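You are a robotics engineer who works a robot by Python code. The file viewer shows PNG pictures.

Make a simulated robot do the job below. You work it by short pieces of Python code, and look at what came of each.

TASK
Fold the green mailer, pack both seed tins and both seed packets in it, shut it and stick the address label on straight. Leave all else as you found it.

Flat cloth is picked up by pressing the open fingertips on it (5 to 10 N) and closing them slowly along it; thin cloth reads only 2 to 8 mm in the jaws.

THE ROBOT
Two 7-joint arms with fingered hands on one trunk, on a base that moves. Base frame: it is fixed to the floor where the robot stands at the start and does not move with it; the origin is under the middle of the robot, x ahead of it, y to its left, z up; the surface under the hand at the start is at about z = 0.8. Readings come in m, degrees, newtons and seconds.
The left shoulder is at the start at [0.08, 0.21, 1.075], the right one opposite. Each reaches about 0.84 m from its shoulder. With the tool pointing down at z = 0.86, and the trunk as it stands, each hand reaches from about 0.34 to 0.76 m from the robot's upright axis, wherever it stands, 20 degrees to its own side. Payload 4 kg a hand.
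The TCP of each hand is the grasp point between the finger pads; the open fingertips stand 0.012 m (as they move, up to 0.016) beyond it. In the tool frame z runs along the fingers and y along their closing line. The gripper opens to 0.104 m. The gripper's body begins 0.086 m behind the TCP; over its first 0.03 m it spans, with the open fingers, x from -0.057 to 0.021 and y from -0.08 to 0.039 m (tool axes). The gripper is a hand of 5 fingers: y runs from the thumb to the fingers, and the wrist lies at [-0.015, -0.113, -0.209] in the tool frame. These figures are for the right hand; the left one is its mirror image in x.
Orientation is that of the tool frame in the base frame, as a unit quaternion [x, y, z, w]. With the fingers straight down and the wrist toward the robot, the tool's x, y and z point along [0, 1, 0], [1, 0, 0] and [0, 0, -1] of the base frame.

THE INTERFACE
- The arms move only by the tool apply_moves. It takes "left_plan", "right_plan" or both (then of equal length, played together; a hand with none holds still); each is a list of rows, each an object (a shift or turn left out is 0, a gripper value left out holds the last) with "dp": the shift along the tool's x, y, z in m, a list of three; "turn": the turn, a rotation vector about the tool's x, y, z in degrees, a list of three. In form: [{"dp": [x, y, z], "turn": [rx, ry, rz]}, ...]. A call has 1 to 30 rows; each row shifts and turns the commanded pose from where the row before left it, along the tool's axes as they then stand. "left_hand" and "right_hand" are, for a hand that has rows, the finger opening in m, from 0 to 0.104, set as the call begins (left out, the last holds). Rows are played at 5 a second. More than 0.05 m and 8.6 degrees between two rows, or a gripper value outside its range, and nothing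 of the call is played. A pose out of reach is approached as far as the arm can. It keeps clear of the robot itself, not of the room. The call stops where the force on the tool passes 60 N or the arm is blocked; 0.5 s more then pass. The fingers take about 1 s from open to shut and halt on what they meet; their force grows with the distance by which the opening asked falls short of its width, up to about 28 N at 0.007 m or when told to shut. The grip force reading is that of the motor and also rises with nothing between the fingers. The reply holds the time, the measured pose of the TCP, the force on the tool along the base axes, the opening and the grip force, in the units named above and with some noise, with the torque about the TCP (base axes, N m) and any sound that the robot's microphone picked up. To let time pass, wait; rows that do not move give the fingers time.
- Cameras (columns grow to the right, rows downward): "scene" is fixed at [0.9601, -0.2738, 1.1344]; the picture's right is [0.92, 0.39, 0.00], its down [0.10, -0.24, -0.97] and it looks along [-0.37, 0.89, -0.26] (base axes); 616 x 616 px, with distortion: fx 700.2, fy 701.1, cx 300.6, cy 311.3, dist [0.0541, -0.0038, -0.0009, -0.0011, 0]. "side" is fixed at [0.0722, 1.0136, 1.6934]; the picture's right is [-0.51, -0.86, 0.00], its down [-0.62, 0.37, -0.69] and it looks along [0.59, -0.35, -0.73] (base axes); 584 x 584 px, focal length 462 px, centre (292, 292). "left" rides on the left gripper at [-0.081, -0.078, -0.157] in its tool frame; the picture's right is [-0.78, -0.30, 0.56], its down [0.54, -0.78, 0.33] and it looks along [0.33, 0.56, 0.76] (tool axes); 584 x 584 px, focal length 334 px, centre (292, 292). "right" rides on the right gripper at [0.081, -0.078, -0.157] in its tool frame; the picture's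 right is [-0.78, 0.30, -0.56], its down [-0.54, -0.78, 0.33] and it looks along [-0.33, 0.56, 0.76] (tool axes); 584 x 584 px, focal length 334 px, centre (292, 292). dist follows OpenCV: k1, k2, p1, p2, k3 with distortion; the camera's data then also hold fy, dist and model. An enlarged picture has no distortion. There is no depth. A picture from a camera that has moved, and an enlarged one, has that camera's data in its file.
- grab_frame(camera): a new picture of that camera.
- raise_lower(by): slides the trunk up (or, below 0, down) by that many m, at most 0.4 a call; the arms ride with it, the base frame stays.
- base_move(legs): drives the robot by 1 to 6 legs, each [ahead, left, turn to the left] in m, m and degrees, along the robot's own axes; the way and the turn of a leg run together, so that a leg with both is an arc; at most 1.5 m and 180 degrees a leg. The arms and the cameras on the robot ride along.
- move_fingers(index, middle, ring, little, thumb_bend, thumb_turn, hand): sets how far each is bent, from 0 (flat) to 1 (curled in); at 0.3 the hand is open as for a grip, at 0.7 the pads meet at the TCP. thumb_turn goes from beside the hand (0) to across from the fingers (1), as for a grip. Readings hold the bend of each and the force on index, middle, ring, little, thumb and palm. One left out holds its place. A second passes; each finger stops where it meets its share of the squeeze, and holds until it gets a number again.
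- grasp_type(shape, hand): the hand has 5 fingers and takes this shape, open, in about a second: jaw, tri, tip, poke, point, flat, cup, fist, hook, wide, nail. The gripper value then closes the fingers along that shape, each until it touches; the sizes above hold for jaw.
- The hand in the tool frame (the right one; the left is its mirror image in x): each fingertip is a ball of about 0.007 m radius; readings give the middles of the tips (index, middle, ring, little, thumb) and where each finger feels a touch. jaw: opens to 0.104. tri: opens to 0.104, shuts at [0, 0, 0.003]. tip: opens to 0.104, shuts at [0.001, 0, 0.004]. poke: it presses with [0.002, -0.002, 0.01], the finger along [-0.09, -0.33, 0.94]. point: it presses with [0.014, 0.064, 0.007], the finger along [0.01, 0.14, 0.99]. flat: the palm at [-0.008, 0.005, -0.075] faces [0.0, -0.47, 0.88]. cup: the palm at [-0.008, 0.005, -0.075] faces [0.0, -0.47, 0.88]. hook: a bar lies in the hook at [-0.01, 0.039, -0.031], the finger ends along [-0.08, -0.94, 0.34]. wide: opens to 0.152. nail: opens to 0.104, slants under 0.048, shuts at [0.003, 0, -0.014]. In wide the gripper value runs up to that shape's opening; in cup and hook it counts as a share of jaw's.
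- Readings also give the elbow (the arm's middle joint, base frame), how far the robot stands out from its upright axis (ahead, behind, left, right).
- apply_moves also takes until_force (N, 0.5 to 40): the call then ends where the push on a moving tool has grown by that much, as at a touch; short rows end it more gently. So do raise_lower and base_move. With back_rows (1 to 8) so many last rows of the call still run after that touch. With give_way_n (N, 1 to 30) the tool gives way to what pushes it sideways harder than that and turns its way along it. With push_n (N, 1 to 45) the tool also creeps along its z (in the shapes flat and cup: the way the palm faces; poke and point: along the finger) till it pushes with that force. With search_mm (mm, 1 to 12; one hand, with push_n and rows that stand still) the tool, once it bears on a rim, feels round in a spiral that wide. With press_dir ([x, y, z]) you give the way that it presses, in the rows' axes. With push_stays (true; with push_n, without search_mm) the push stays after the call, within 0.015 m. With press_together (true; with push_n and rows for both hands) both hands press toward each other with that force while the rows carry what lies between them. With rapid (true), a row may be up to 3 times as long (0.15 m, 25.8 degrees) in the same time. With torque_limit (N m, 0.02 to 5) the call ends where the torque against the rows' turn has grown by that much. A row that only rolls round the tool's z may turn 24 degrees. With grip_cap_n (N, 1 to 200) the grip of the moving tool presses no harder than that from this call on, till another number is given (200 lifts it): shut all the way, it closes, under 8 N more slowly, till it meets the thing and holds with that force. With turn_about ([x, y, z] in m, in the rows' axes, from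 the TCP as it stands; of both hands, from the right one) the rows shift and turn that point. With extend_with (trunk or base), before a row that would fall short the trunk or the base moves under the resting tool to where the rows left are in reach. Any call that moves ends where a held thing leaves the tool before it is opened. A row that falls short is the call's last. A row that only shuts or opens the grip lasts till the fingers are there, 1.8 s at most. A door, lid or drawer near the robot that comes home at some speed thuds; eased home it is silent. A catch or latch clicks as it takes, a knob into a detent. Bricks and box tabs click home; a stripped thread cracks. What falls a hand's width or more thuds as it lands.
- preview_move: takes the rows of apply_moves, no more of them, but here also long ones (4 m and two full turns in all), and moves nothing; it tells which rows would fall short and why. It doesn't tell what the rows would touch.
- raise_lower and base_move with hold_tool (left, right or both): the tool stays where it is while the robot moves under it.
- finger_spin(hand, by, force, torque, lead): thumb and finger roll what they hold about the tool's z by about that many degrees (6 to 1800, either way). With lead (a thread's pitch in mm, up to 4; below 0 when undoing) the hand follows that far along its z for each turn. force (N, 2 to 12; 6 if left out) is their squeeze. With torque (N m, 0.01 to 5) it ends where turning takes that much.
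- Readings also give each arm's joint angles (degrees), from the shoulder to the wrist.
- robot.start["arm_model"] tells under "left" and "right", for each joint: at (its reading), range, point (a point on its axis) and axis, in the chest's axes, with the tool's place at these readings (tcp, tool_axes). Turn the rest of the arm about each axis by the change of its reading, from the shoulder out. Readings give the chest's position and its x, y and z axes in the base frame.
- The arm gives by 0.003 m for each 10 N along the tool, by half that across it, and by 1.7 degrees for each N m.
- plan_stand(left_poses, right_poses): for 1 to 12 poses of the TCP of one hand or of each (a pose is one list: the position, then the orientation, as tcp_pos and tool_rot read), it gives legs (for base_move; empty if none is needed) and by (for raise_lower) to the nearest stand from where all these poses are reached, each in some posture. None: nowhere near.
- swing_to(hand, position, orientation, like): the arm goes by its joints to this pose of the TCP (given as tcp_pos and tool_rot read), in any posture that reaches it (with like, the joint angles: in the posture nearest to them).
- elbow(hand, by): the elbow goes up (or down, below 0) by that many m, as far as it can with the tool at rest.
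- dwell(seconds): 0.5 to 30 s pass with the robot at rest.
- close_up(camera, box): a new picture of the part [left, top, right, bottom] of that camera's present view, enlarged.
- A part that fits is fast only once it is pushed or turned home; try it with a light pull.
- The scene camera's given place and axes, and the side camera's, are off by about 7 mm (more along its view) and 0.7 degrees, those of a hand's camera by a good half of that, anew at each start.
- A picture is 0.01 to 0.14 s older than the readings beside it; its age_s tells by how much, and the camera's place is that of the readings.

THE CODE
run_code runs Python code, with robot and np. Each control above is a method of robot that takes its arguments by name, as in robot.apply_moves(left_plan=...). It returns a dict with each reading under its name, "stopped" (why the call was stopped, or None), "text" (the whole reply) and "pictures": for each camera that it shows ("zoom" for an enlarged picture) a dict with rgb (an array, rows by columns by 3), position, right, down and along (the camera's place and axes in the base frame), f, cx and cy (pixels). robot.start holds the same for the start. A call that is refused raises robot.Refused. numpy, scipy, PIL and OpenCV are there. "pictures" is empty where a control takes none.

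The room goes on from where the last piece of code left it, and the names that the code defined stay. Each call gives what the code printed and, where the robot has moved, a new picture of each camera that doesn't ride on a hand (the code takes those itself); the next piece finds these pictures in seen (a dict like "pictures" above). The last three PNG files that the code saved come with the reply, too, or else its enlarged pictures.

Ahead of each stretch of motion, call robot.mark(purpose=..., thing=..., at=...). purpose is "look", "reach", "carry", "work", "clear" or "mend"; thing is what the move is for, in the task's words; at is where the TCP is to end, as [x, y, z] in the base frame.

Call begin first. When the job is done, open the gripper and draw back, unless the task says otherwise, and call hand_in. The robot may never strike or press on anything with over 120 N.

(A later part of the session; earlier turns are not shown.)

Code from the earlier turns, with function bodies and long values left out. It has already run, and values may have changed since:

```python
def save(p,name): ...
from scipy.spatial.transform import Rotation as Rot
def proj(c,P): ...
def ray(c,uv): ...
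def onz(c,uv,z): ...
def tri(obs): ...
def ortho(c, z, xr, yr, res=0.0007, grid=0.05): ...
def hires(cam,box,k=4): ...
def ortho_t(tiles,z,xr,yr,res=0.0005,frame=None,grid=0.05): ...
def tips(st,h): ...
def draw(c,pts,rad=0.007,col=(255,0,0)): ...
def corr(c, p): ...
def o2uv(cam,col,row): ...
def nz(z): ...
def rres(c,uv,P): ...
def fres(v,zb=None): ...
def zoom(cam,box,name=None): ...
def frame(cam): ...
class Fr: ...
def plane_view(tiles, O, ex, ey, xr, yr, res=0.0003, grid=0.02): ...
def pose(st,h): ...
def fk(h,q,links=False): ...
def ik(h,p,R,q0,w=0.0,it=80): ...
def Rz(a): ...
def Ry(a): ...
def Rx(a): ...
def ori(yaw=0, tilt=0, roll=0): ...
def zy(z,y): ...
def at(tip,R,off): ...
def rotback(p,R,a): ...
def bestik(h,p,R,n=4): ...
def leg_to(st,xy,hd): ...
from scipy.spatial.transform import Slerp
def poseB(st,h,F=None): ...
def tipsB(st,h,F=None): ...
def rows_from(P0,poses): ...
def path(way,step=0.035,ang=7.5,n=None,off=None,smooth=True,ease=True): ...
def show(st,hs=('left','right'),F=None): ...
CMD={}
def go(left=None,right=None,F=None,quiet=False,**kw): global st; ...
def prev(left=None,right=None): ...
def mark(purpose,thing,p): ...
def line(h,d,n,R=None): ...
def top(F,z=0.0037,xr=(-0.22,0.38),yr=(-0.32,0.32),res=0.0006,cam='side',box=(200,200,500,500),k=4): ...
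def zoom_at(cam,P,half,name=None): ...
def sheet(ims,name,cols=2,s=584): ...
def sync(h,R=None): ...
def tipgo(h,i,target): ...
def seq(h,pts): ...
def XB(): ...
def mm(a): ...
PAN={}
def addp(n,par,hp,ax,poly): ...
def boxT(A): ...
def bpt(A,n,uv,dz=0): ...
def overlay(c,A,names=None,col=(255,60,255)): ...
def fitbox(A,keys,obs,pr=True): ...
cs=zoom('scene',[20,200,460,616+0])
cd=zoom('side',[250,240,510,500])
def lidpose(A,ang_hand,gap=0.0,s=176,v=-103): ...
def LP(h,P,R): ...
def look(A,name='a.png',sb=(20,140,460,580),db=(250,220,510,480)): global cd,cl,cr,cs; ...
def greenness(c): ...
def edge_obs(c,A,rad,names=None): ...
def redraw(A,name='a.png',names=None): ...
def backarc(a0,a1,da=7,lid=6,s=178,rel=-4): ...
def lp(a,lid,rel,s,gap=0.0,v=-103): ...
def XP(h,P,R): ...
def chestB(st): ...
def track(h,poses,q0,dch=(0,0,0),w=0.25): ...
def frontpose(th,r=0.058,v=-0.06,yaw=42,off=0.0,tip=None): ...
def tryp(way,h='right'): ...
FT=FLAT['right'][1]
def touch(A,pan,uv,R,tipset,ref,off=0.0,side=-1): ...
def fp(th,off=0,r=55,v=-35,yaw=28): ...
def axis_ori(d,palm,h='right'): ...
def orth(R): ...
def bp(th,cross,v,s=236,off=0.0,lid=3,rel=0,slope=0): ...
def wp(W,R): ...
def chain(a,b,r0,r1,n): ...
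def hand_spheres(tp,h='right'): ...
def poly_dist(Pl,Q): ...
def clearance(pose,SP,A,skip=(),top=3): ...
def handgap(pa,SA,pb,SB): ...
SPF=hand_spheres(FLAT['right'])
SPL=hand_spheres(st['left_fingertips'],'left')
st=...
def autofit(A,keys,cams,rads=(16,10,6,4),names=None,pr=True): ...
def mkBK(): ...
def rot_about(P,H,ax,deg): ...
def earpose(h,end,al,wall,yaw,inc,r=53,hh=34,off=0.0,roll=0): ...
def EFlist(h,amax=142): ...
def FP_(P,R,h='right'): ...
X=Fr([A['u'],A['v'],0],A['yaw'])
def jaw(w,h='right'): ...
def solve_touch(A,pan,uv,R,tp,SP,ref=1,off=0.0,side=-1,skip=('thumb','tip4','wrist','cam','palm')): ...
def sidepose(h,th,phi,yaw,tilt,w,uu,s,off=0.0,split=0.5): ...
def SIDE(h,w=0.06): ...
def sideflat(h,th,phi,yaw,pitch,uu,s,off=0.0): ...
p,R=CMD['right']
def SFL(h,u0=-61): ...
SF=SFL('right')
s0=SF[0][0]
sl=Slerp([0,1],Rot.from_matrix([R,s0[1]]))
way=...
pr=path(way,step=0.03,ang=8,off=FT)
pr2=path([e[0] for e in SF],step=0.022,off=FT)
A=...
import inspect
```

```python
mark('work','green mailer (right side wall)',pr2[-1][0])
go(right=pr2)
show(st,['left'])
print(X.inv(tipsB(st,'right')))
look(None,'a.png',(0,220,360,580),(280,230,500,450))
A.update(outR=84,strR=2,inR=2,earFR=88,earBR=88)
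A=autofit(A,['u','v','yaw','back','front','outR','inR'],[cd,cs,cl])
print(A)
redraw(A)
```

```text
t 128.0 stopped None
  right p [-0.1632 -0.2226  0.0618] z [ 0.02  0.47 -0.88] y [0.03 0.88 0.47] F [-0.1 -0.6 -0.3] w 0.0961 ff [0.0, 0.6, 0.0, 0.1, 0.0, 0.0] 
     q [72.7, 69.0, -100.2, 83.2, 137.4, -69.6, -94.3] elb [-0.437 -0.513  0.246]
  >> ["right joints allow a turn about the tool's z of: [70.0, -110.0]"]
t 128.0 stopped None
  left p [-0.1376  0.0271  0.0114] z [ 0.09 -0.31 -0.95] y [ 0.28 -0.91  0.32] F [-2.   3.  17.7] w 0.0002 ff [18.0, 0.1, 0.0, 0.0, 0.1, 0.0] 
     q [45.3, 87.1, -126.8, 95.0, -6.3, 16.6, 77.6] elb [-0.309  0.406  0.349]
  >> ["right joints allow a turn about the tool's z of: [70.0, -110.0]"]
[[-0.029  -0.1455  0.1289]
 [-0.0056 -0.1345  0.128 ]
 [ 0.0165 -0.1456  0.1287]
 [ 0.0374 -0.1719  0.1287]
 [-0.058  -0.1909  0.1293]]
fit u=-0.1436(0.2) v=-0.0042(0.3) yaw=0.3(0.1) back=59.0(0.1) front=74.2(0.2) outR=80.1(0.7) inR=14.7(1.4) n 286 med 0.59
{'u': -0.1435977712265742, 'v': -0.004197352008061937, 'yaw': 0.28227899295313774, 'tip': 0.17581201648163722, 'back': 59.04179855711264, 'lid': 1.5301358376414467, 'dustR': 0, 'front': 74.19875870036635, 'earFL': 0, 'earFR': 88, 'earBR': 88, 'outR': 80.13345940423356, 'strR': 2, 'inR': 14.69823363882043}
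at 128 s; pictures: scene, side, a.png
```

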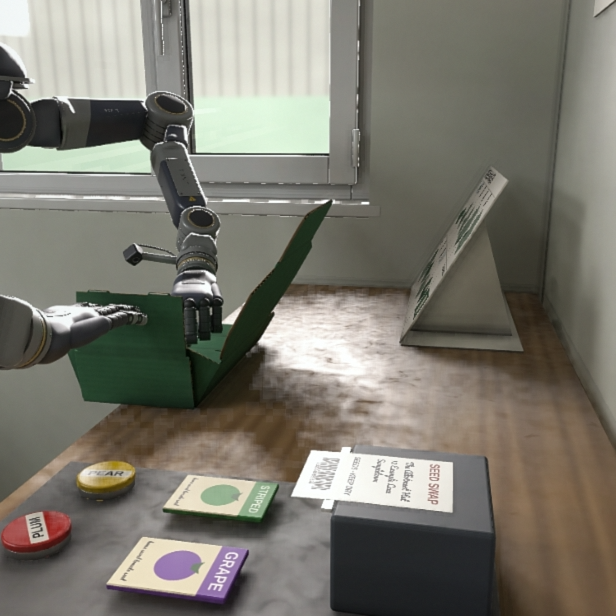

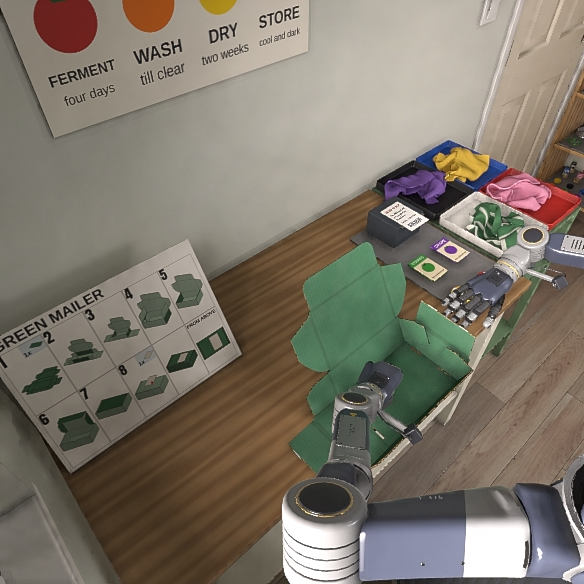

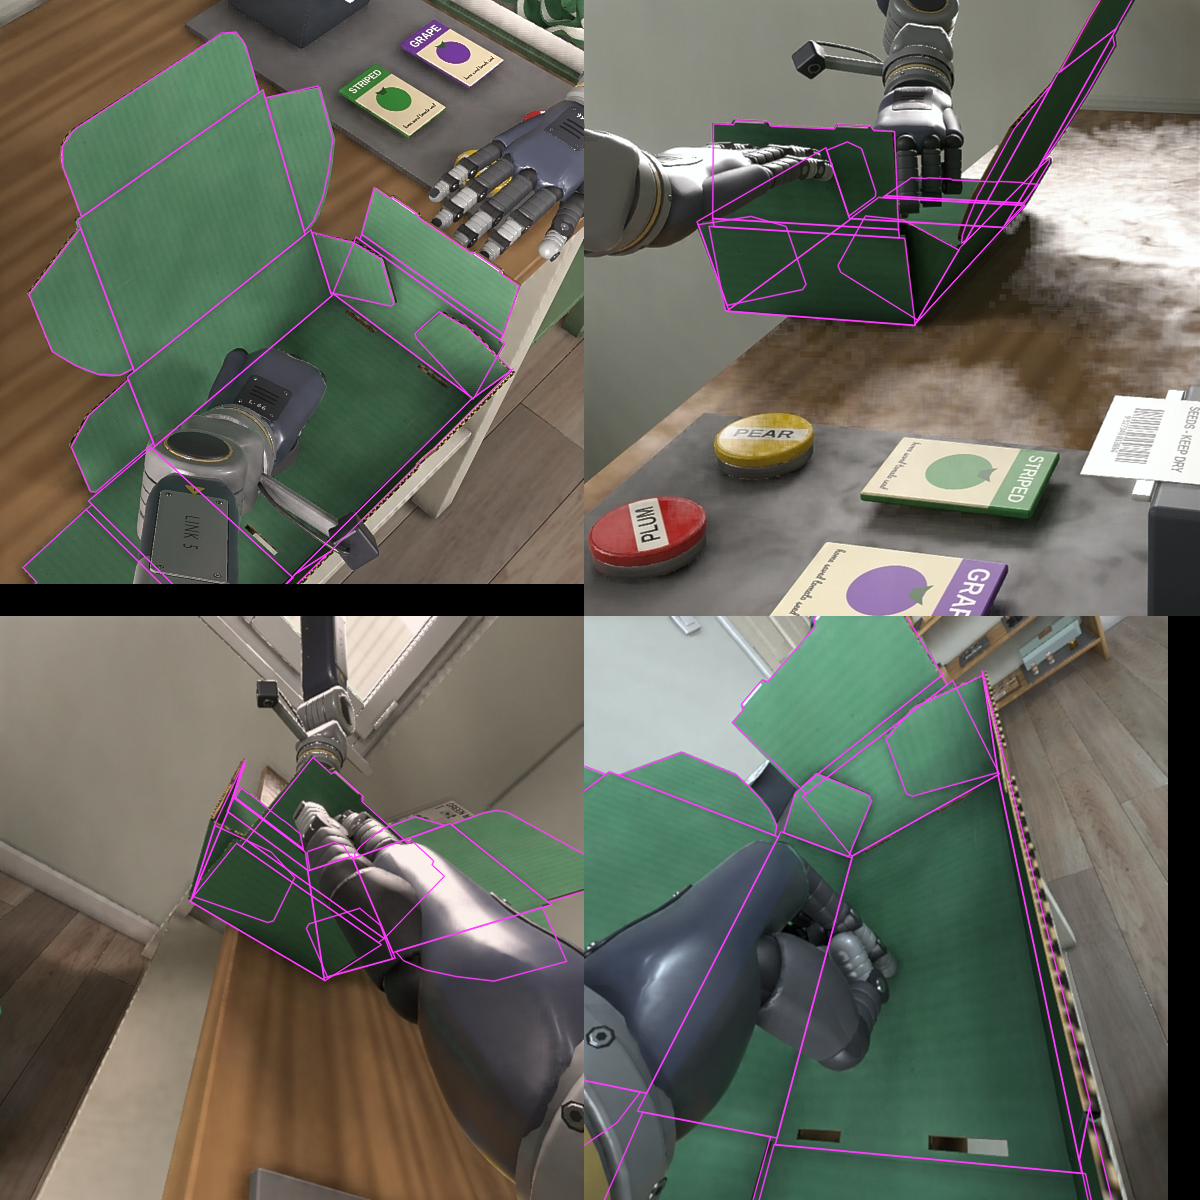

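```python
X=Fr([A['u'],A['v'],0],A['yaw'])
A=autofit(A,['earFR','earBR','outR','strR','inR'],[cd,cs,cl],rads=(10,6,4))
holdL=poseB(st,'left')
SD=[sidepose('right',88,20,88,22,0.06,0,248),sidepose('right',90,45,88,14,0.06,0,250),sidepose('right',90,70,88,7,0.06,0,250),sidepose('right',90,90,88,2,0.06,0,250),sidepose('right',90,115,88,-2,0.06,0,250),sidepose('right',90,145,88,-3,0.04,0,246),sidepose('right',90,170,88,-3,0.02,0,240)]
for p,A2,SP in SD:
    print(X.inv(p[0]), 'tips',X.inv(p[0]+jaw(0.06)[[1,4]]@p[1].T).round(3).tolist(),clearance(p,SP,A2,top=4),handgap(p,SP,holdL,SPL))
print(X.inv(CMD['right'][0]))
# flap angle that rests on the open jaw at the present pose
SPo=hand_spheres(jaw(0.104),'right')
for th in (75,70,65,60,55):
    print(th,clearance(CMD['right'],SPo,dict(A,outR=th,strR=2,inR=8),top=4))
print(tryp(path([CMD['right']]+[e[0] for e in SD],step=0.02)))
```

```text
fit earFR=94.9(13.3) earBR=88.5(2.1) outR=80.5(0.9) strR=37.3(6.0) inR=-24.9(7.5) n 284 med 0.58
dropped ['strR', 'inR']
fit earFR=94.9(13.3) earBR=88.5(2.1) outR=80.1(0.2) n 285 med 0.6
[-0.0123 -0.1479  0.1215] tips [[-0.0, -0.112, 0.132], [-0.014, -0.181, 0.105]] ['tip1-inR 0', 'tip0-strR 45', 'tip2-earBR 51', 'tip0-outR 52'] tip1/palm 122
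[-0.0123 -0.1208  0.1185] tips [[-0.0, -0.083, 0.124], [-0.014, -0.156, 0.107]] ['tip1-inR 0', 'tip4-strR 40', 'tip4-outR 42', 'tip4-earFR 46'] tip1/palm 92
[-0.0123 -0.1042  0.1047] tips [[-0.0, -0.066, 0.105], [-0.014, -0.141, 0.097]] ['tip1-inR 0', 'tip4-strR 24', 'tip4-outR 25', 'tip4-earFR 29'] dist1/palm 69
[-0.0122 -0.0971  0.0894] tips [[-0.0, -0.059, 0.087], [-0.014, -0.134, 0.085]] ['tip1-inR 0', 'tip4-strR 11', 'tip4-outR 12', 'tip4-earFR 17'] prox1/palm 52
[-0.0122 -0.0974  0.0673] tips [[-0.0, -0.06, 0.062], [-0.013, -0.135, 0.066]] ['tip0-inR 0', 'tip4-outR 8', 'thumb-strR 10', 'tip4-earFR 12'] prox1/palm 42
[-0.0118 -0.1034  0.0449] tips [[0.0, -0.066, 0.039], [-0.013, -0.141, 0.044]] ['tip0-inR 0', 'tip4-outR 5', 'tip4-earFR 8', 'thumb-strR 11'] prox2/prox1 51
[-0.0115 -0.1123  0.0371] tips [[0.0, -0.075, 0.031], [-0.013, -0.15, 0.036]] ['tip1-inR 0', 'tip4-outR 4', 'tip4-earFR 7', 'tip2-earBR 12'] prox2/prox1 63
[-0.0219 -0.2174  0.0615]
75 ['tip1-inR 16', 'tip1-strR 19', 'tip1-outR 23', 'tip4-table 25']
70 ['tip1-inR 8', 'tip1-strR 14', 'tip1-outR 19', 'tip4-table 25']
65 ['tip1-inR 0', 'tip1-strR 11', 'tip1-outR 17', 'tip4-table 25']
60 ['prox1-inR -8', 'tip1-strR 10', 'tip1-outR 17', 'tip4-table 25']
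55 ['prox0-inR -9', 'tip1-strR 12', 'tip1-outR 18', 'tip4-table 25']
every row is in reach
at 128 s; pictures: scene, side
```

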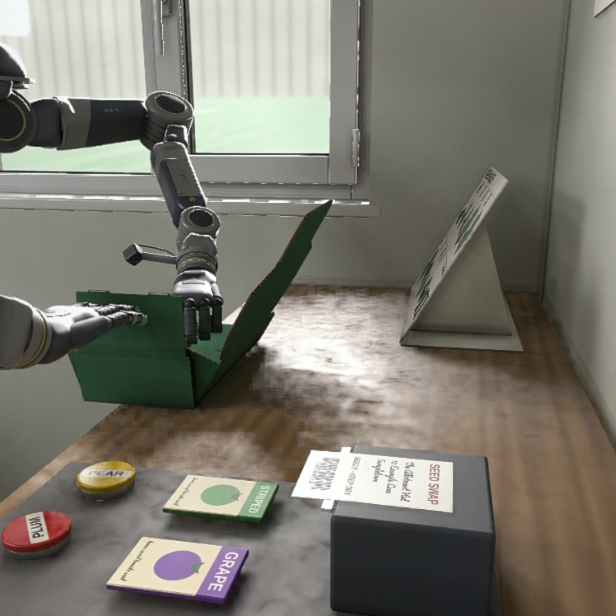

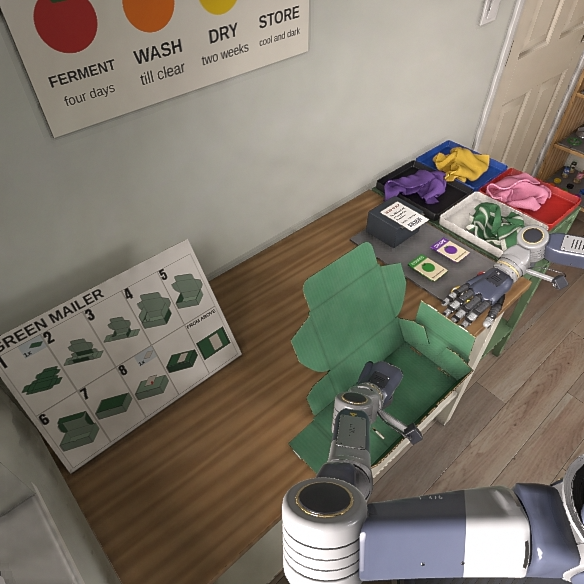

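```python
way=[CMD['right']]+[e[0] for e in SD[:3]]
pr=path(way,step=0.018,off=jaw(0.06)[1])
mark('work','green mailer (right inner wall)',pr[-1][0])
st=robot.grasp_type(shape='jaw',hand='right'); show(st,['right'])
go(right=pr,right_hand=0.06)
print(X.inv(tipsB(st,'right')))
A.update(outR=90,strR=35,inR=35,earFR=92,earBR=92)
look(None,'a.png',(0,220,360,580),(340,250,500,410))
A=autofit(A,['u','v','yaw','back','front','outR','inR','earBR'],[cd,cs,cl])
print(A)
```

```text
t 128.9 stopped None
  right p [-0.1634 -0.2228  0.0617] z [ 0.02  0.47 -0.88] y [0.03 0.88 0.47] F [0.8 0.  0.7] w 0.0986 ff [0.0, 0.6, 0.0, 0.1, 0.0, 0.1] 
     q [72.8, 68.9, -100.2, 83.3, 137.4, -69.6, -94.4] elb [-0.439 -0.512  0.248]
t 131.5 stopped None
  right p [-0.1544 -0.109   0.1055] z [ 0.01  0.12 -0.99] y [0.03 0.99 0.12] F [-0.3 -0.6  3.5] w 0.0609 ff [3.4, 0.0, 0.1, 0.0, 0.2, 0.0] 
     q [49.6, 91.9, -103.3, 98.0, 127.8, -46.4, -58.9] elb [-0.322 -0.48   0.371]
  >> ["right joints allow a turn about the tool's z of: [10.0, -150.0]"]
[[-0.0161 -0.0675  0.1064]
 [ 0.0006 -0.068   0.1058]
 [ 0.0183 -0.068   0.11  ]
 [ 0.0321 -0.068   0.1227]
 [-0.0132 -0.1422  0.0975]]
fit u=-0.1445(0.4) v=-0.0038(0.6) yaw=0.2(0.1) back=59.6(0.1) front=74.4(0.4) outR=97.7(0.6) inR=19.9(0.8) earBR=116.9(1.9) n 206 med 0.71
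{'u': -0.14447420675448513, 'v': -0.0038050684566980557, 'yaw': 0.24987568083188208, 'tip': 0.17581201648163722, 'back': 59.61579800664828, 'lid': 1.5301358376414467, 'dustR': 0, 'front': 74.4227503351054, 'earFL': 0, 'earFR': 92, 'earBR': 116.8812918484055, 'outR': 97.68614090950811, 'strR': 35, 'inR': 19.945571799143917}
at 132 s; pictures: scene, side, a.png
```

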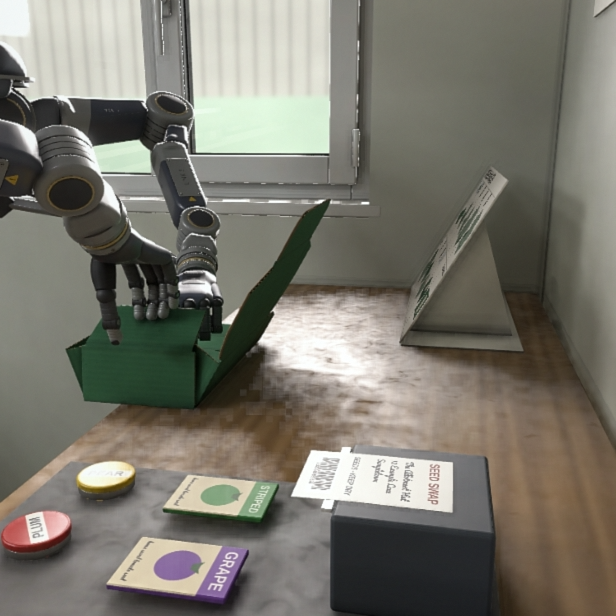

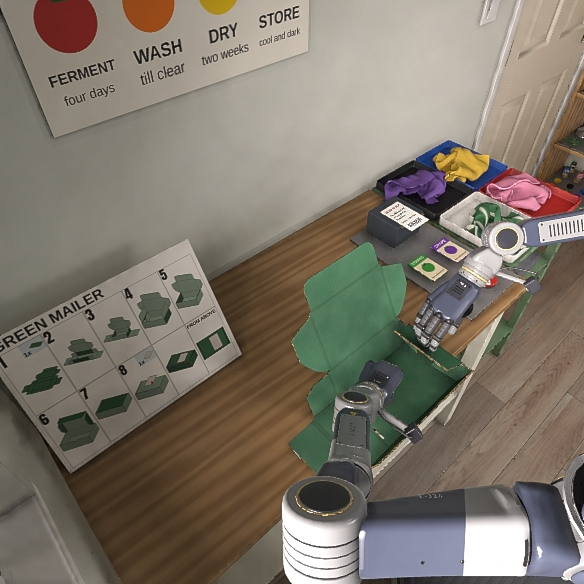

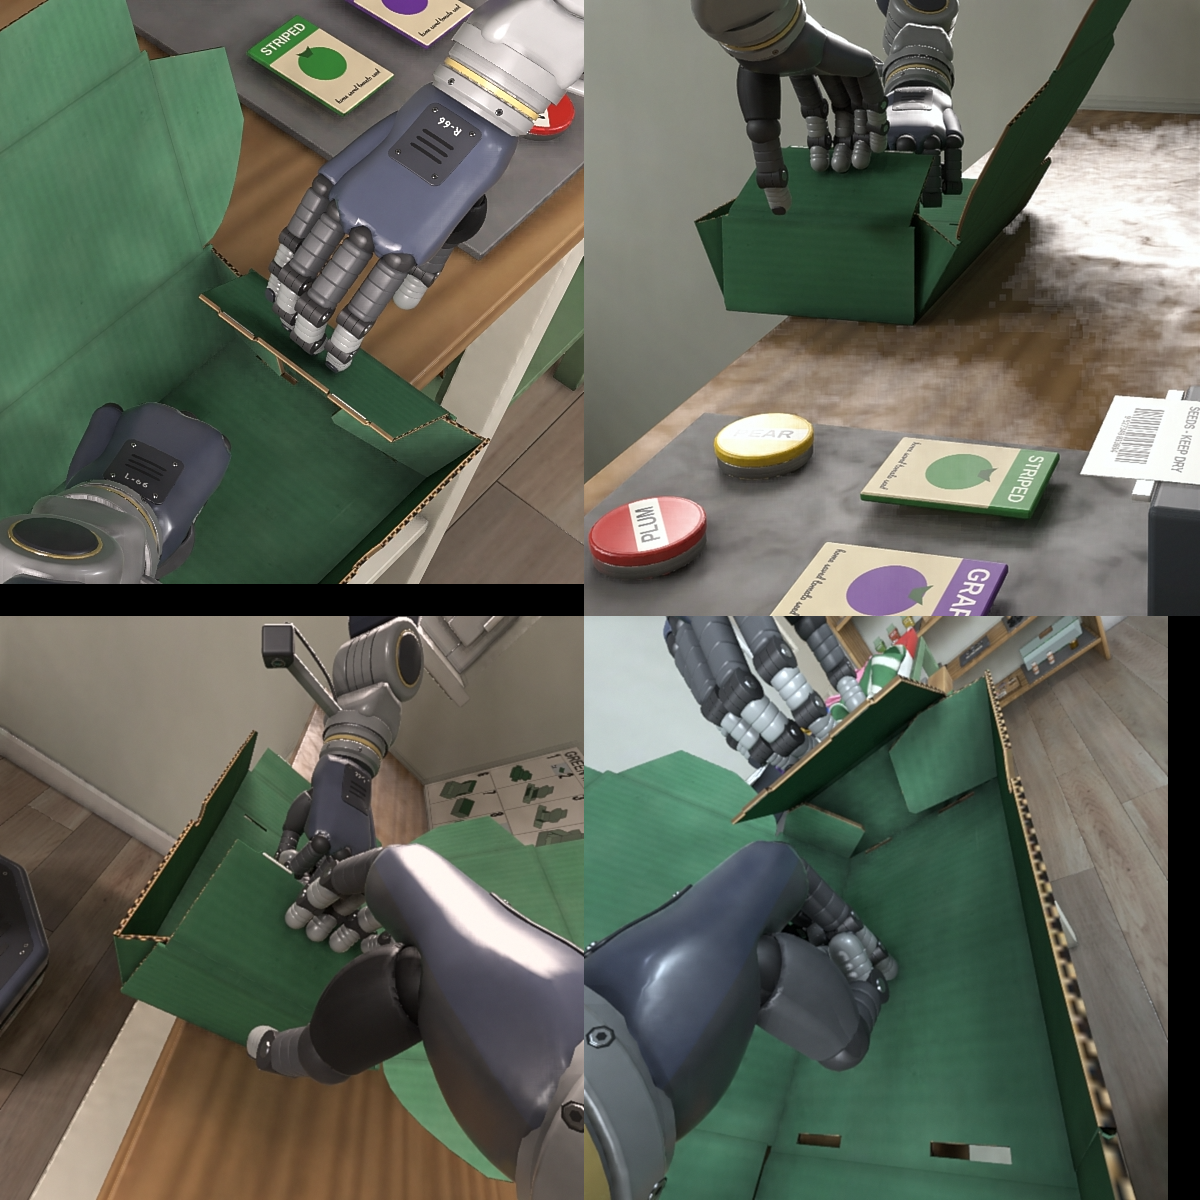

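```python
z1=zoom('left',(150,50,420,320)); z2=zoom('right',(100,220,330,450)); z3=zoom('side',(385,305,483,403)); z4=zoom('scene',(55,285,245,475))
A=autofit(A,['u','v','yaw','back','front','outR','strR','inR','earBR','earFR'],[z1,z2,z3,z4],rads=(14,8,5))
print(A)
sheet([z1,z2,z3,z4],'a.png')
sheet([overlay(z,A,['base','front','back','outR','strR','inR','earBR','earFR']) for z in (z1,z2,z3,z4)],'b.png')
```

```text
fit u=-0.1443(0.4) v=-0.0033(0.3) yaw=0.3(0.2) back=60.3(0.3) front=73.1(0.4) outR=97.4(0.4) strR=29.3(3.9) inR=27.9(4.0) earBR=115.5(1.2) earFR=96.0(1.3) n 259 med 0.6
{'u': -0.14429940105623193, 'v': -0.0033399435940314848, 'yaw': 0.2960757796776281, 'tip': 0.17581201648163722, 'back': 60.252408767735304, 'lid': 1.5301358376414467, 'dustR': 0, 'front': 73.09321617748559, 'earFL': 0, 'earFR': 96.01229931978021, 'earBR': 115.45358094905569, 'outR': 97.40100503765638, 'strR': 29.274619078231915, 'inR': 27.86675611119564}
at 132 s; pictures: a.png, b.png
```

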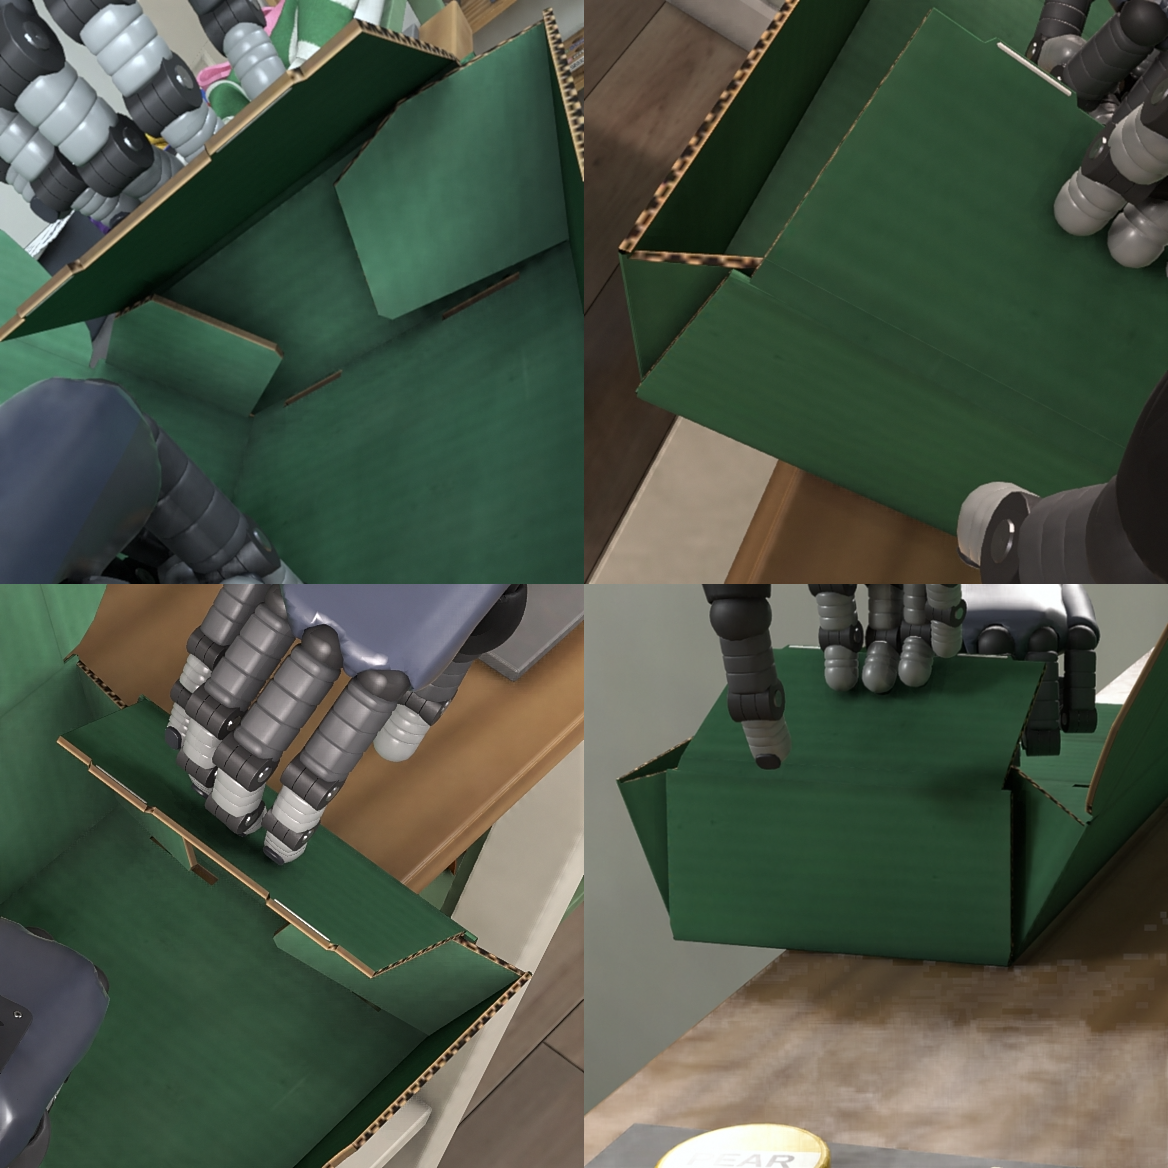

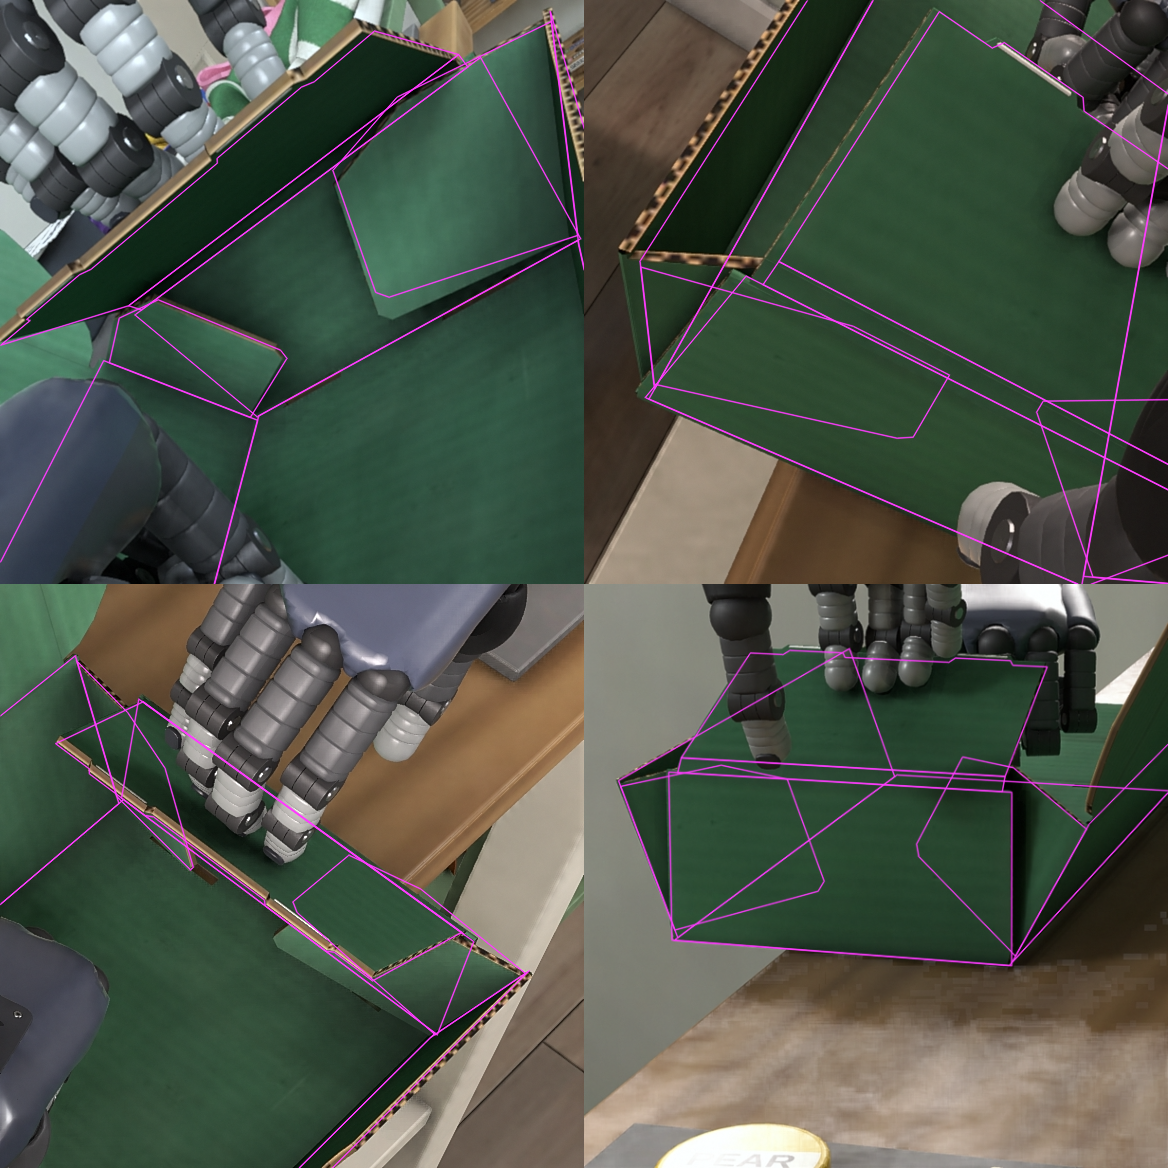

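```python
A.update(earFR=104)
X=Fr([A['u'],A['v'],0],A['yaw'])
def lidpinch(th,s=232,v=146,dn=15,out=0.0,A=None,h='left'):
    A2=dict(A or globals()['A'],back=th); Rl=boxT(A2)['lid'][0]; es,ev,n=Rl[:,0],Rl[:,1],Rl[:,2]
    sg=1 if h=='left' else -1
    z=-sg*ev*np.cos(np.radians(dn))-es*np.sin(np.radians(dn)); R=zy(z,-n)
    return (bpt(A2,'lid',(s,sg*v))-z*out,R),A2
P0,_=lidpinch(A['back']); Ppre,_=lidpinch(A['back'],out=0.062)
pL,RL=CMD['left']
Rm=Slerp([0,1],Rot.from_matrix([RL,Ppre[1]]))
way=[CMD['left'],(X([0.002,0.036,0.04]),RL),(X([0.015,0.10,0.10]),Rm(0.25).as_matrix()),(X([0.07,0.185,0.145]),Rm(0.65).as_matrix()),Ppre]
pl=path(way,step=0.03)
print(len(pl)); print(tryp(pl,'left'))
SPR=hand_spheres(jaw(0.06),'right')
for p in pl: print(X.inv(p[0]).round(3),clearance(p,SPL,A,top=2),handgap(p,SPL,CMD['right'],SPR))
SJ=hand_spheres(jaw(0.104,'left'),'left'); print(clearance(Ppre,SJ,A),clearance(P0,hand_spheres(jaw(0.03,'left'),'left'),A,top=5))
up=[lidpinch(t)[0] for t in (65,72,80,88)]
tr=track('left',pl+[P0]+up,st['left_joint angles'])
for q,e,m,el in tr[::3]+tr[-5:]: print(q.round(0),round(e,4),round(m),el.round(3))
```

```text
19
every row is in reach
[0.004 0.033 0.021] ['tip0-base 8', 'tip0-table 11'] palm/dist1 67
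[0.002 0.037 0.045] ['tip0-base 31', 'tip0-table 34'] palm/prox1 64
[0.004 0.049 0.062] ['tip0-base 49', 'tip0-table 52'] palm/prox1 76
[0.007 0.066 0.078] ['tip0-base 64', 'prox3-lid 67'] prox0/prox2 97
[0.011 0.085 0.09 ] ['palm-dustL 65', 'prox3-lid 67'] prox0/prox2 116
[0.015 0.101 0.101] ['palm-dustL 61', 'prox2-lid 68'] prox0/prox2 134
[0.021 0.116 0.11 ] ['palm-dustL 57', 'prox2-lid 69'] dist0/prox2 150
[0.027 0.131 0.118] ['palm-dustL 56', 'prox3-earBL 73'] tip0/prox2 166
[0.035 0.146 0.126] ['prox2-dustL 56', 'prox2-earBL 74'] tip0/prox2 179
[0.044 0.16  0.133] ['prox2-dustL 54', 'prox2-earBL 77'] tip0/prox2 193
[0.053 0.172 0.139] ['prox1-dustL 50', 'prox2-earBL 81'] tip0/prox2 206
[0.064 0.181 0.143] ['prox1-dustL 47', 'prox2-earBL 85'] tip0/prox2 217
[0.074 0.187 0.146] ['prox1-dustL 45', 'tip0-earBL 85'] tip0/prox2 225
[0.087 0.193 0.149] ['prox1-dustL 45', 'tip0-earBL 86'] tip0/prox2 233
[0.1   0.197 0.151] ['dist0-dustL 43', 'tip0-earBL 88'] tip0/prox2 242
[0.116 0.201 0.153] ['tip0-dustL 35', 'tip0-lid 88'] tip0/prox2 252
[0.132 0.204 0.154] ['tip0-dustL 28', 'tip0-lid 87'] tip0/prox2 261
[0.149 0.206 0.155] ['tip0-dustL 25', 'tip0-lid 87'] tip0/prox2 270
[0.157 0.206 0.155] ['tip0-dustL 25', 'tip0-lid 87'] tip0/prox2 274
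['tip0-dustL 59', 'prox0-guide 87', 'tip3-table 89'] ['tip0-dustL 13', 'tip0-lid 32', 'tip3-earBL 53', 'tip0-tuck 61', 'tip2-back 68']
[  47.   87. -124.   96.  -17.   17.   88.] 0.0 23 [-0.315  0.408  0.35 ]
[  57.   88. -115.   98.  -30.   28.  114.] 0.0 32 [-0.361  0.439  0.355]
[  64.   89. -112.   92.  -24.   39.  127.] 0.0 35 [-0.392  0.455  0.358]
[  65.   93. -114.   83.  -12.   47.  136.] 0.0 31 [-0.397  0.456  0.377]
[  62.   95. -120.   75.   -1.   51.  148.] 0.0 24 [-0.382  0.448  0.392]
[  55.   97. -127.   66.   10.   54.  162.] 0.0 10 [-0.354  0.431  0.402]
[  47.   99. -138.   58.   25.   56.  172.] 0.0042 0 [-0.317  0.401  0.416]
[  55.   97. -129.   78.   28.   38.  154.] 0.0 18 [-0.351  0.429  0.404]
[  45.   99. -136.   67.   26.   45.  171.] 0.0 1 [-0.31   0.396  0.414]
[  49.   98. -133.   72.   27.   42.  164.] 0.0 8 [-0.326  0.409  0.413]
[  55.   97. -129.   78.   28.   38.  154.] 0.0 18 [-0.351  0.429  0.404]
[  62.   93. -125.   85.   28.   35.  142.] 0.0 22 [-0.381  0.448  0.384]
[  68.   88. -122.   90.   27.   34.  131.] 0.0 25 [-0.413  0.462  0.357]
at 132 s; pictures: scene, side
```

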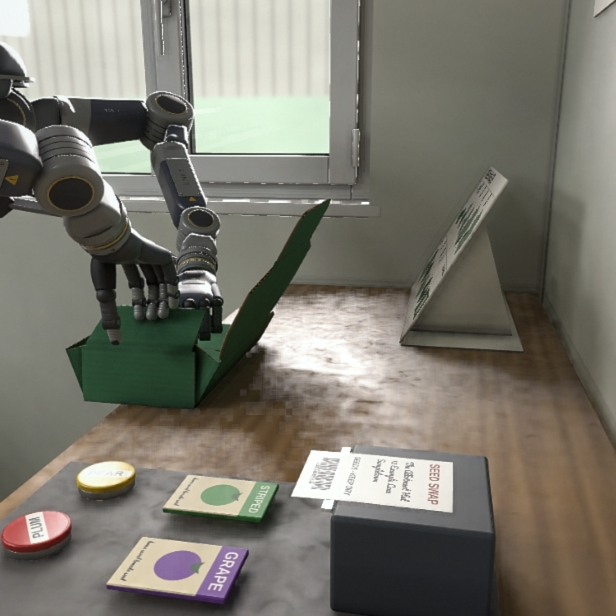

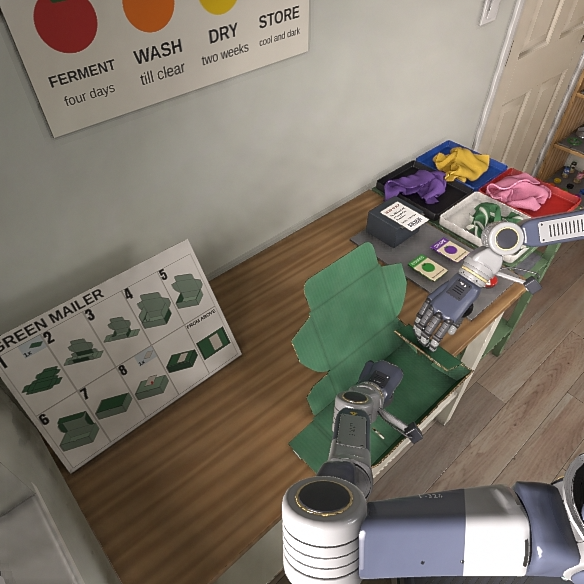

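```python
def lidpinch(th,s=232,v=146,dn=15,out=0.0,A=None,h='left',toe=0,roll=0):
    A2=dict(A or globals()['A'],back=th); Rl=boxT(A2)['lid'][0]; es,ev,n=Rl[:,0],Rl[:,1],Rl[:,2]
    sg=1 if h=='left' else -1
    z=-sg*ev*np.cos(np.radians(dn))-es*np.sin(np.radians(dn))
    R=zy(z*np.cos(np.radians(toe))-n*np.sin(np.radians(toe)),-n)
    R=Rot.from_rotvec(-ev*np.radians(roll)).as_matrix()@R
    return (bpt(A2,'lid',(s,sg*v))-z*out,R),A2
def mkL(dn,toe,roll):
    P0,_=lidpinch(A['back'],dn=dn,toe=toe,roll=roll); Ppre,_=lidpinch(A['back'],out=0.05,dn=dn,toe=toe,roll=roll)
    Rm=Slerp([0,1],Rot.from_matrix([RL,Ppre[1]]))
    way=[CMD['left'],(X([0.002,0.036,0.04]),RL),(X([0.02,0.10,0.10]),Rm(0.3).as_matrix()),(X([0.08,0.17,0.14]),Rm(0.7).as_matrix()),Ppre]
    return path(way,step=0.03),P0
for dn in (0,15,30):
  for toe in (0,12):
    for roll in (0,8):
        pl,P0=mkL(dn,toe,roll); up=[lidpinch(t,dn=dn,toe=toe)[0] for t in (72,80,88)]
        tr=track('left',pl+[P0]+up,st['left_joint angles'])
        print(dn,toe,roll,len(pl),round(min(t[2] for t in tr)),tr[len(pl)-1][0].round(0),tr[-1][0].round(0))
```

```text
0 0 0 20 3 [  53.   89. -132.   62.   30.   52.  169.] [  69.   77. -121.   83.   28.   44.  132.]
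0 0 8 19 11 [  55.   85. -127.   61.   27.   52.  161.] [  69.   77. -121.   83.   28.   44.  132.]
0 12 0 20 14 [  57.   95. -133.   77.   42.   34.  158.] [  76.   73. -120.   94.   41.   30.  115.]
0 12 8 20 20 [  61.   89. -127.   77.   40.   34.  149.] [  76.   73. -120.   94.   41.   30.  115.]
15 0 0 19 0 [  47.   99. -138.   60.   25.   54.  172.] [  68.   88. -122.   90.   27.   34.  131.]
15 0 8 18 6 [  51.   95. -130.   62.   20.   50.  166.] [  68.   88. -122.   90.   27.   34.  131.]
15 12 0 19 6 [  51.  105. -136.   75.   32.   35.  166.] [  76.   82. -118.  100.   42.   19.  110.]
15 12 8 18 16 [  56.  100. -131.   77.   34.   31.  154.] [  76.   82. -118.  100.   42.   19.  110.]
30 0 0 17 0 [  38.  108. -147.   57.   23.   57.  172.] [  65.  100. -123.   96.   26.   24.  132.]
30 0 8 17 0 [  46.  104. -132.   62.   12.   48.  172.] [  65.  100. -123.   96.   26.   24.  132.]
30 12 0 18 0 [  44.  113. -141.   73.   23.   36.  172.] [  74.   89. -116.  105.   44.    6.  103.]
30 12 8 17 12 [  50.  110. -135.   77.   26.   29.  160.] [  74.   89. -116.  105.   44.    6.  103.]
at 132 s; pictures: none, as the robot has not moved
```

```python
LPK=dict(dn=5,toe=10)
pl,P0=mkL(5,10,7)
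print(tryp(pl,'left'))
mark('reach','green mailer (lid, to stand the back wall up)',P0[0])
go(left=pl)
show(st,['right'])
st=robot.grasp_type(shape='jaw',hand='left')
look(None,'a.png',(0,220,360,580),(280,230,500,450))
A=autofit(A,['u','v','yaw','back','lid','front','outR','inR'],[cd,cs])
redraw(A)
```

```text
every row is in reach
t 136.4 stopped None
  left p [0.0083 0.1953 0.144 ] z [ 0.13 -0.98 -0.14] y [ 0.93  0.17 -0.34] F [ 0.6 -1.   0.1] w 0.0002 ff [0.0, 0.0, 0.1, 0.0, 0.0, 0.1] 
     q [57.7, 93.6, -130.2, 75.0, 38.1, 36.6, 152.4] elb [-0.36   0.441  0.385]
  >> ["left joints allow a turn about the tool's z of: [90.0, -10.0]"]
t 136.4 stopped None
  right p [-0.1533 -0.1101  0.1059] z [ 0.01  0.12 -0.99] y [0.03 0.99 0.12] F [-1.  -0.3  1.8] w 0.0607 ff [2.1, 0.0, 0.1, 0.1, 0.0, 0.0] 
     q [49.7, 92.0, -103.1, 98.1, 127.9, -46.6, -58.9] elb [-0.324 -0.48   0.367]
  >> ["left joints allow a turn about the tool's z of: [90.0, -10.0]"]
fit u=-0.1433(0.4) v=-0.0029(0.4) yaw=0.2(0.1) back=60.3(0.5) lid=0.6(0.7) front=73.1(0.3) outR=95.7(0.4) inR=30.1(0.7) n 223 med 0.62
at 138 s; pictures: scene, side, a.png
```

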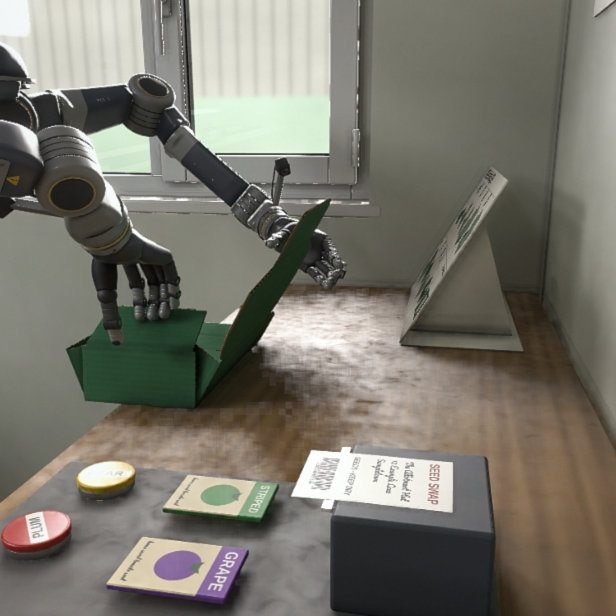

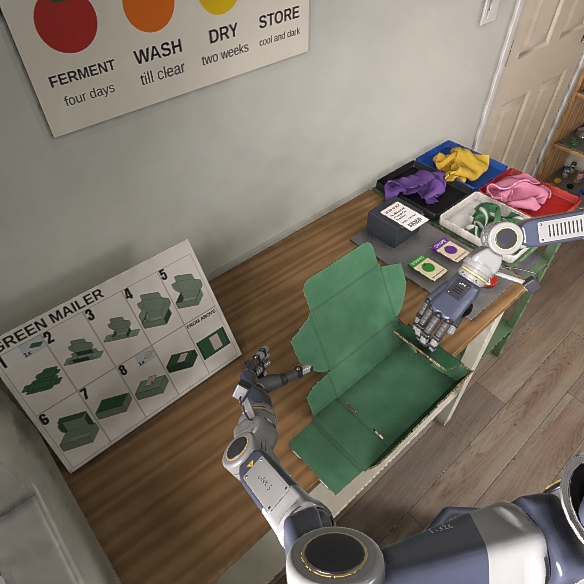

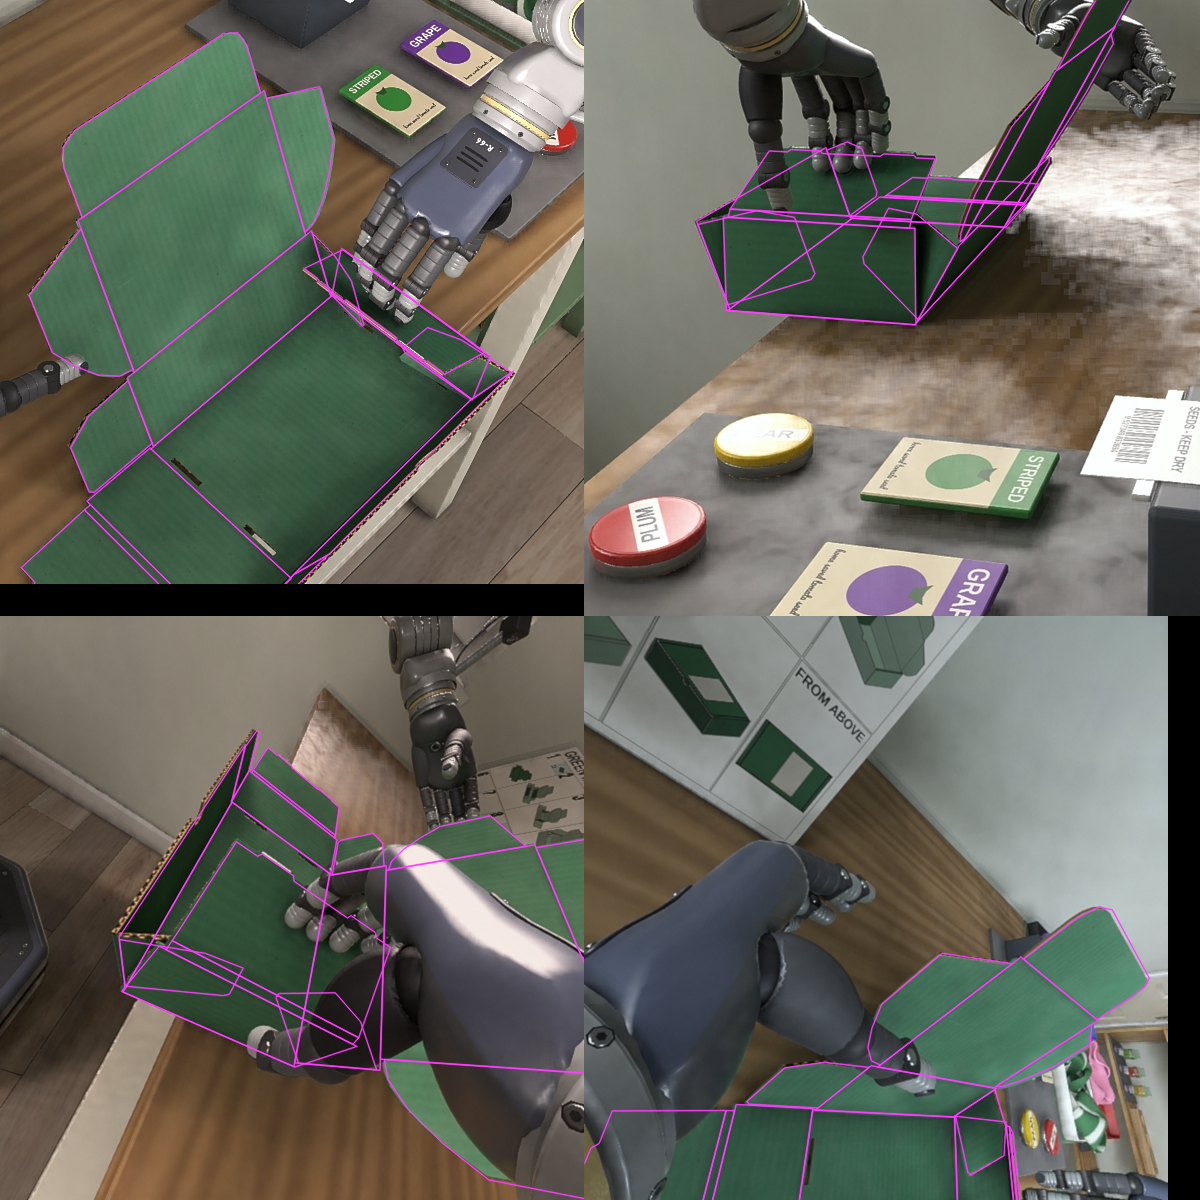

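```python
X=Fr([A['u'],A['v'],0],A['yaw'])
P0,_=lidpinch(A['back'],roll=4,**LPK)
go(left=path([CMD['left'],P0],step=0.018),left_hand=0.02)
go(left=[P0,P0],left_hand=0.0,grip_cap_n=5)
up=[lidpinch(t,roll=r,**LPK)[0] for t,r in ((66,3),(74,2),(82,1),(89,1))]
pl=path([CMD['left']]+up,step=0.012)
mark('work','green mailer (back wall)',pl[-1][0])
go(left=pl)
show(st,['right'])
look(None,'a.png',(0,180,360,540),(280,230,500,450))
A.update(back=86,lid=3,earBR=100)
A=autofit(A,['u','v','yaw','back','lid','front','outR','inR'],[cd,cs,cl])
redraw(A)
```

```text
t 139.0 stopped None
  left p [0.009  0.144  0.1404] z [ 0.12 -0.98 -0.15] y [ 0.9   0.17 -0.4 ] F [-0.6  0.1  0.5] w 0.0234 ff [0.0, 0.0, 0.0, 0.0, 0.1, 0.0] 
     q [54.0, 94.4, -128.7, 80.3, 40.1, 28.2, 154.1] elb [-0.345  0.431  0.389]
  >> ["left joints allow a turn about the tool's z of: [100.0, 0.0]"]
t 140.7 stopped None
  left p [0.008  0.1441 0.1403] z [ 0.12 -0.98 -0.15] y [ 0.9   0.17 -0.4 ] F [0.7 0.1 0.7] w 0.0 ff [2.8, 1.3, 1.3, 0.5, 5.3, 0.1] 
     q [54.0, 94.4, -128.7, 80.2, 40.1, 28.3, 154.0] elb [-0.345  0.431  0.389]
  >> ["left joints allow a turn about the tool's z of: [100.0, 0.0]"]
t 142.8 stopped None
  left p [-0.0679  0.1441  0.1613] z [ 0.18 -0.98 -0.08] y [0.98 0.17 0.03] F [1.3 1.8 1.2] w 0.0 ff [3.7, 1.8, 0.7, 0.0, 5.0, 0.0] 
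     q [76.2, 75.9, -118.5, 94.9, 35.0, 28.1, 118.1] elb [-0.455  0.468  0.287]
  >> ["left joints allow a turn about the tool's z of: [120.0, -30.0]"]
t 142.8 stopped None
  right p [-0.1531 -0.1102  0.1058] z [ 0.01  0.12 -0.99] y [0.03 0.99 0.12] F [-0.5 -1.7  2. ] w 0.0608 ff [2.4, 0.0, 0.1, 0.0, 0.1, 0.0] 
     q [49.7, 92.2, -102.9, 98.1, 128.0, -46.8, -58.9] elb [-0.326 -0.482  0.368]
  >> ["left joints allow a turn about the tool's z of: [120.0, -30.0]"]
fit u=-0.1495(0.5) v=-0.0051(0.5) yaw=2.0(0.1) back=82.7(0.6) lid=3.5(0.7) front=72.8(0.4) outR=92.0(0.5) inR=38.4(1.1) n 232 med 0.59
at 143 s; pictures: scene, side, a.png
```

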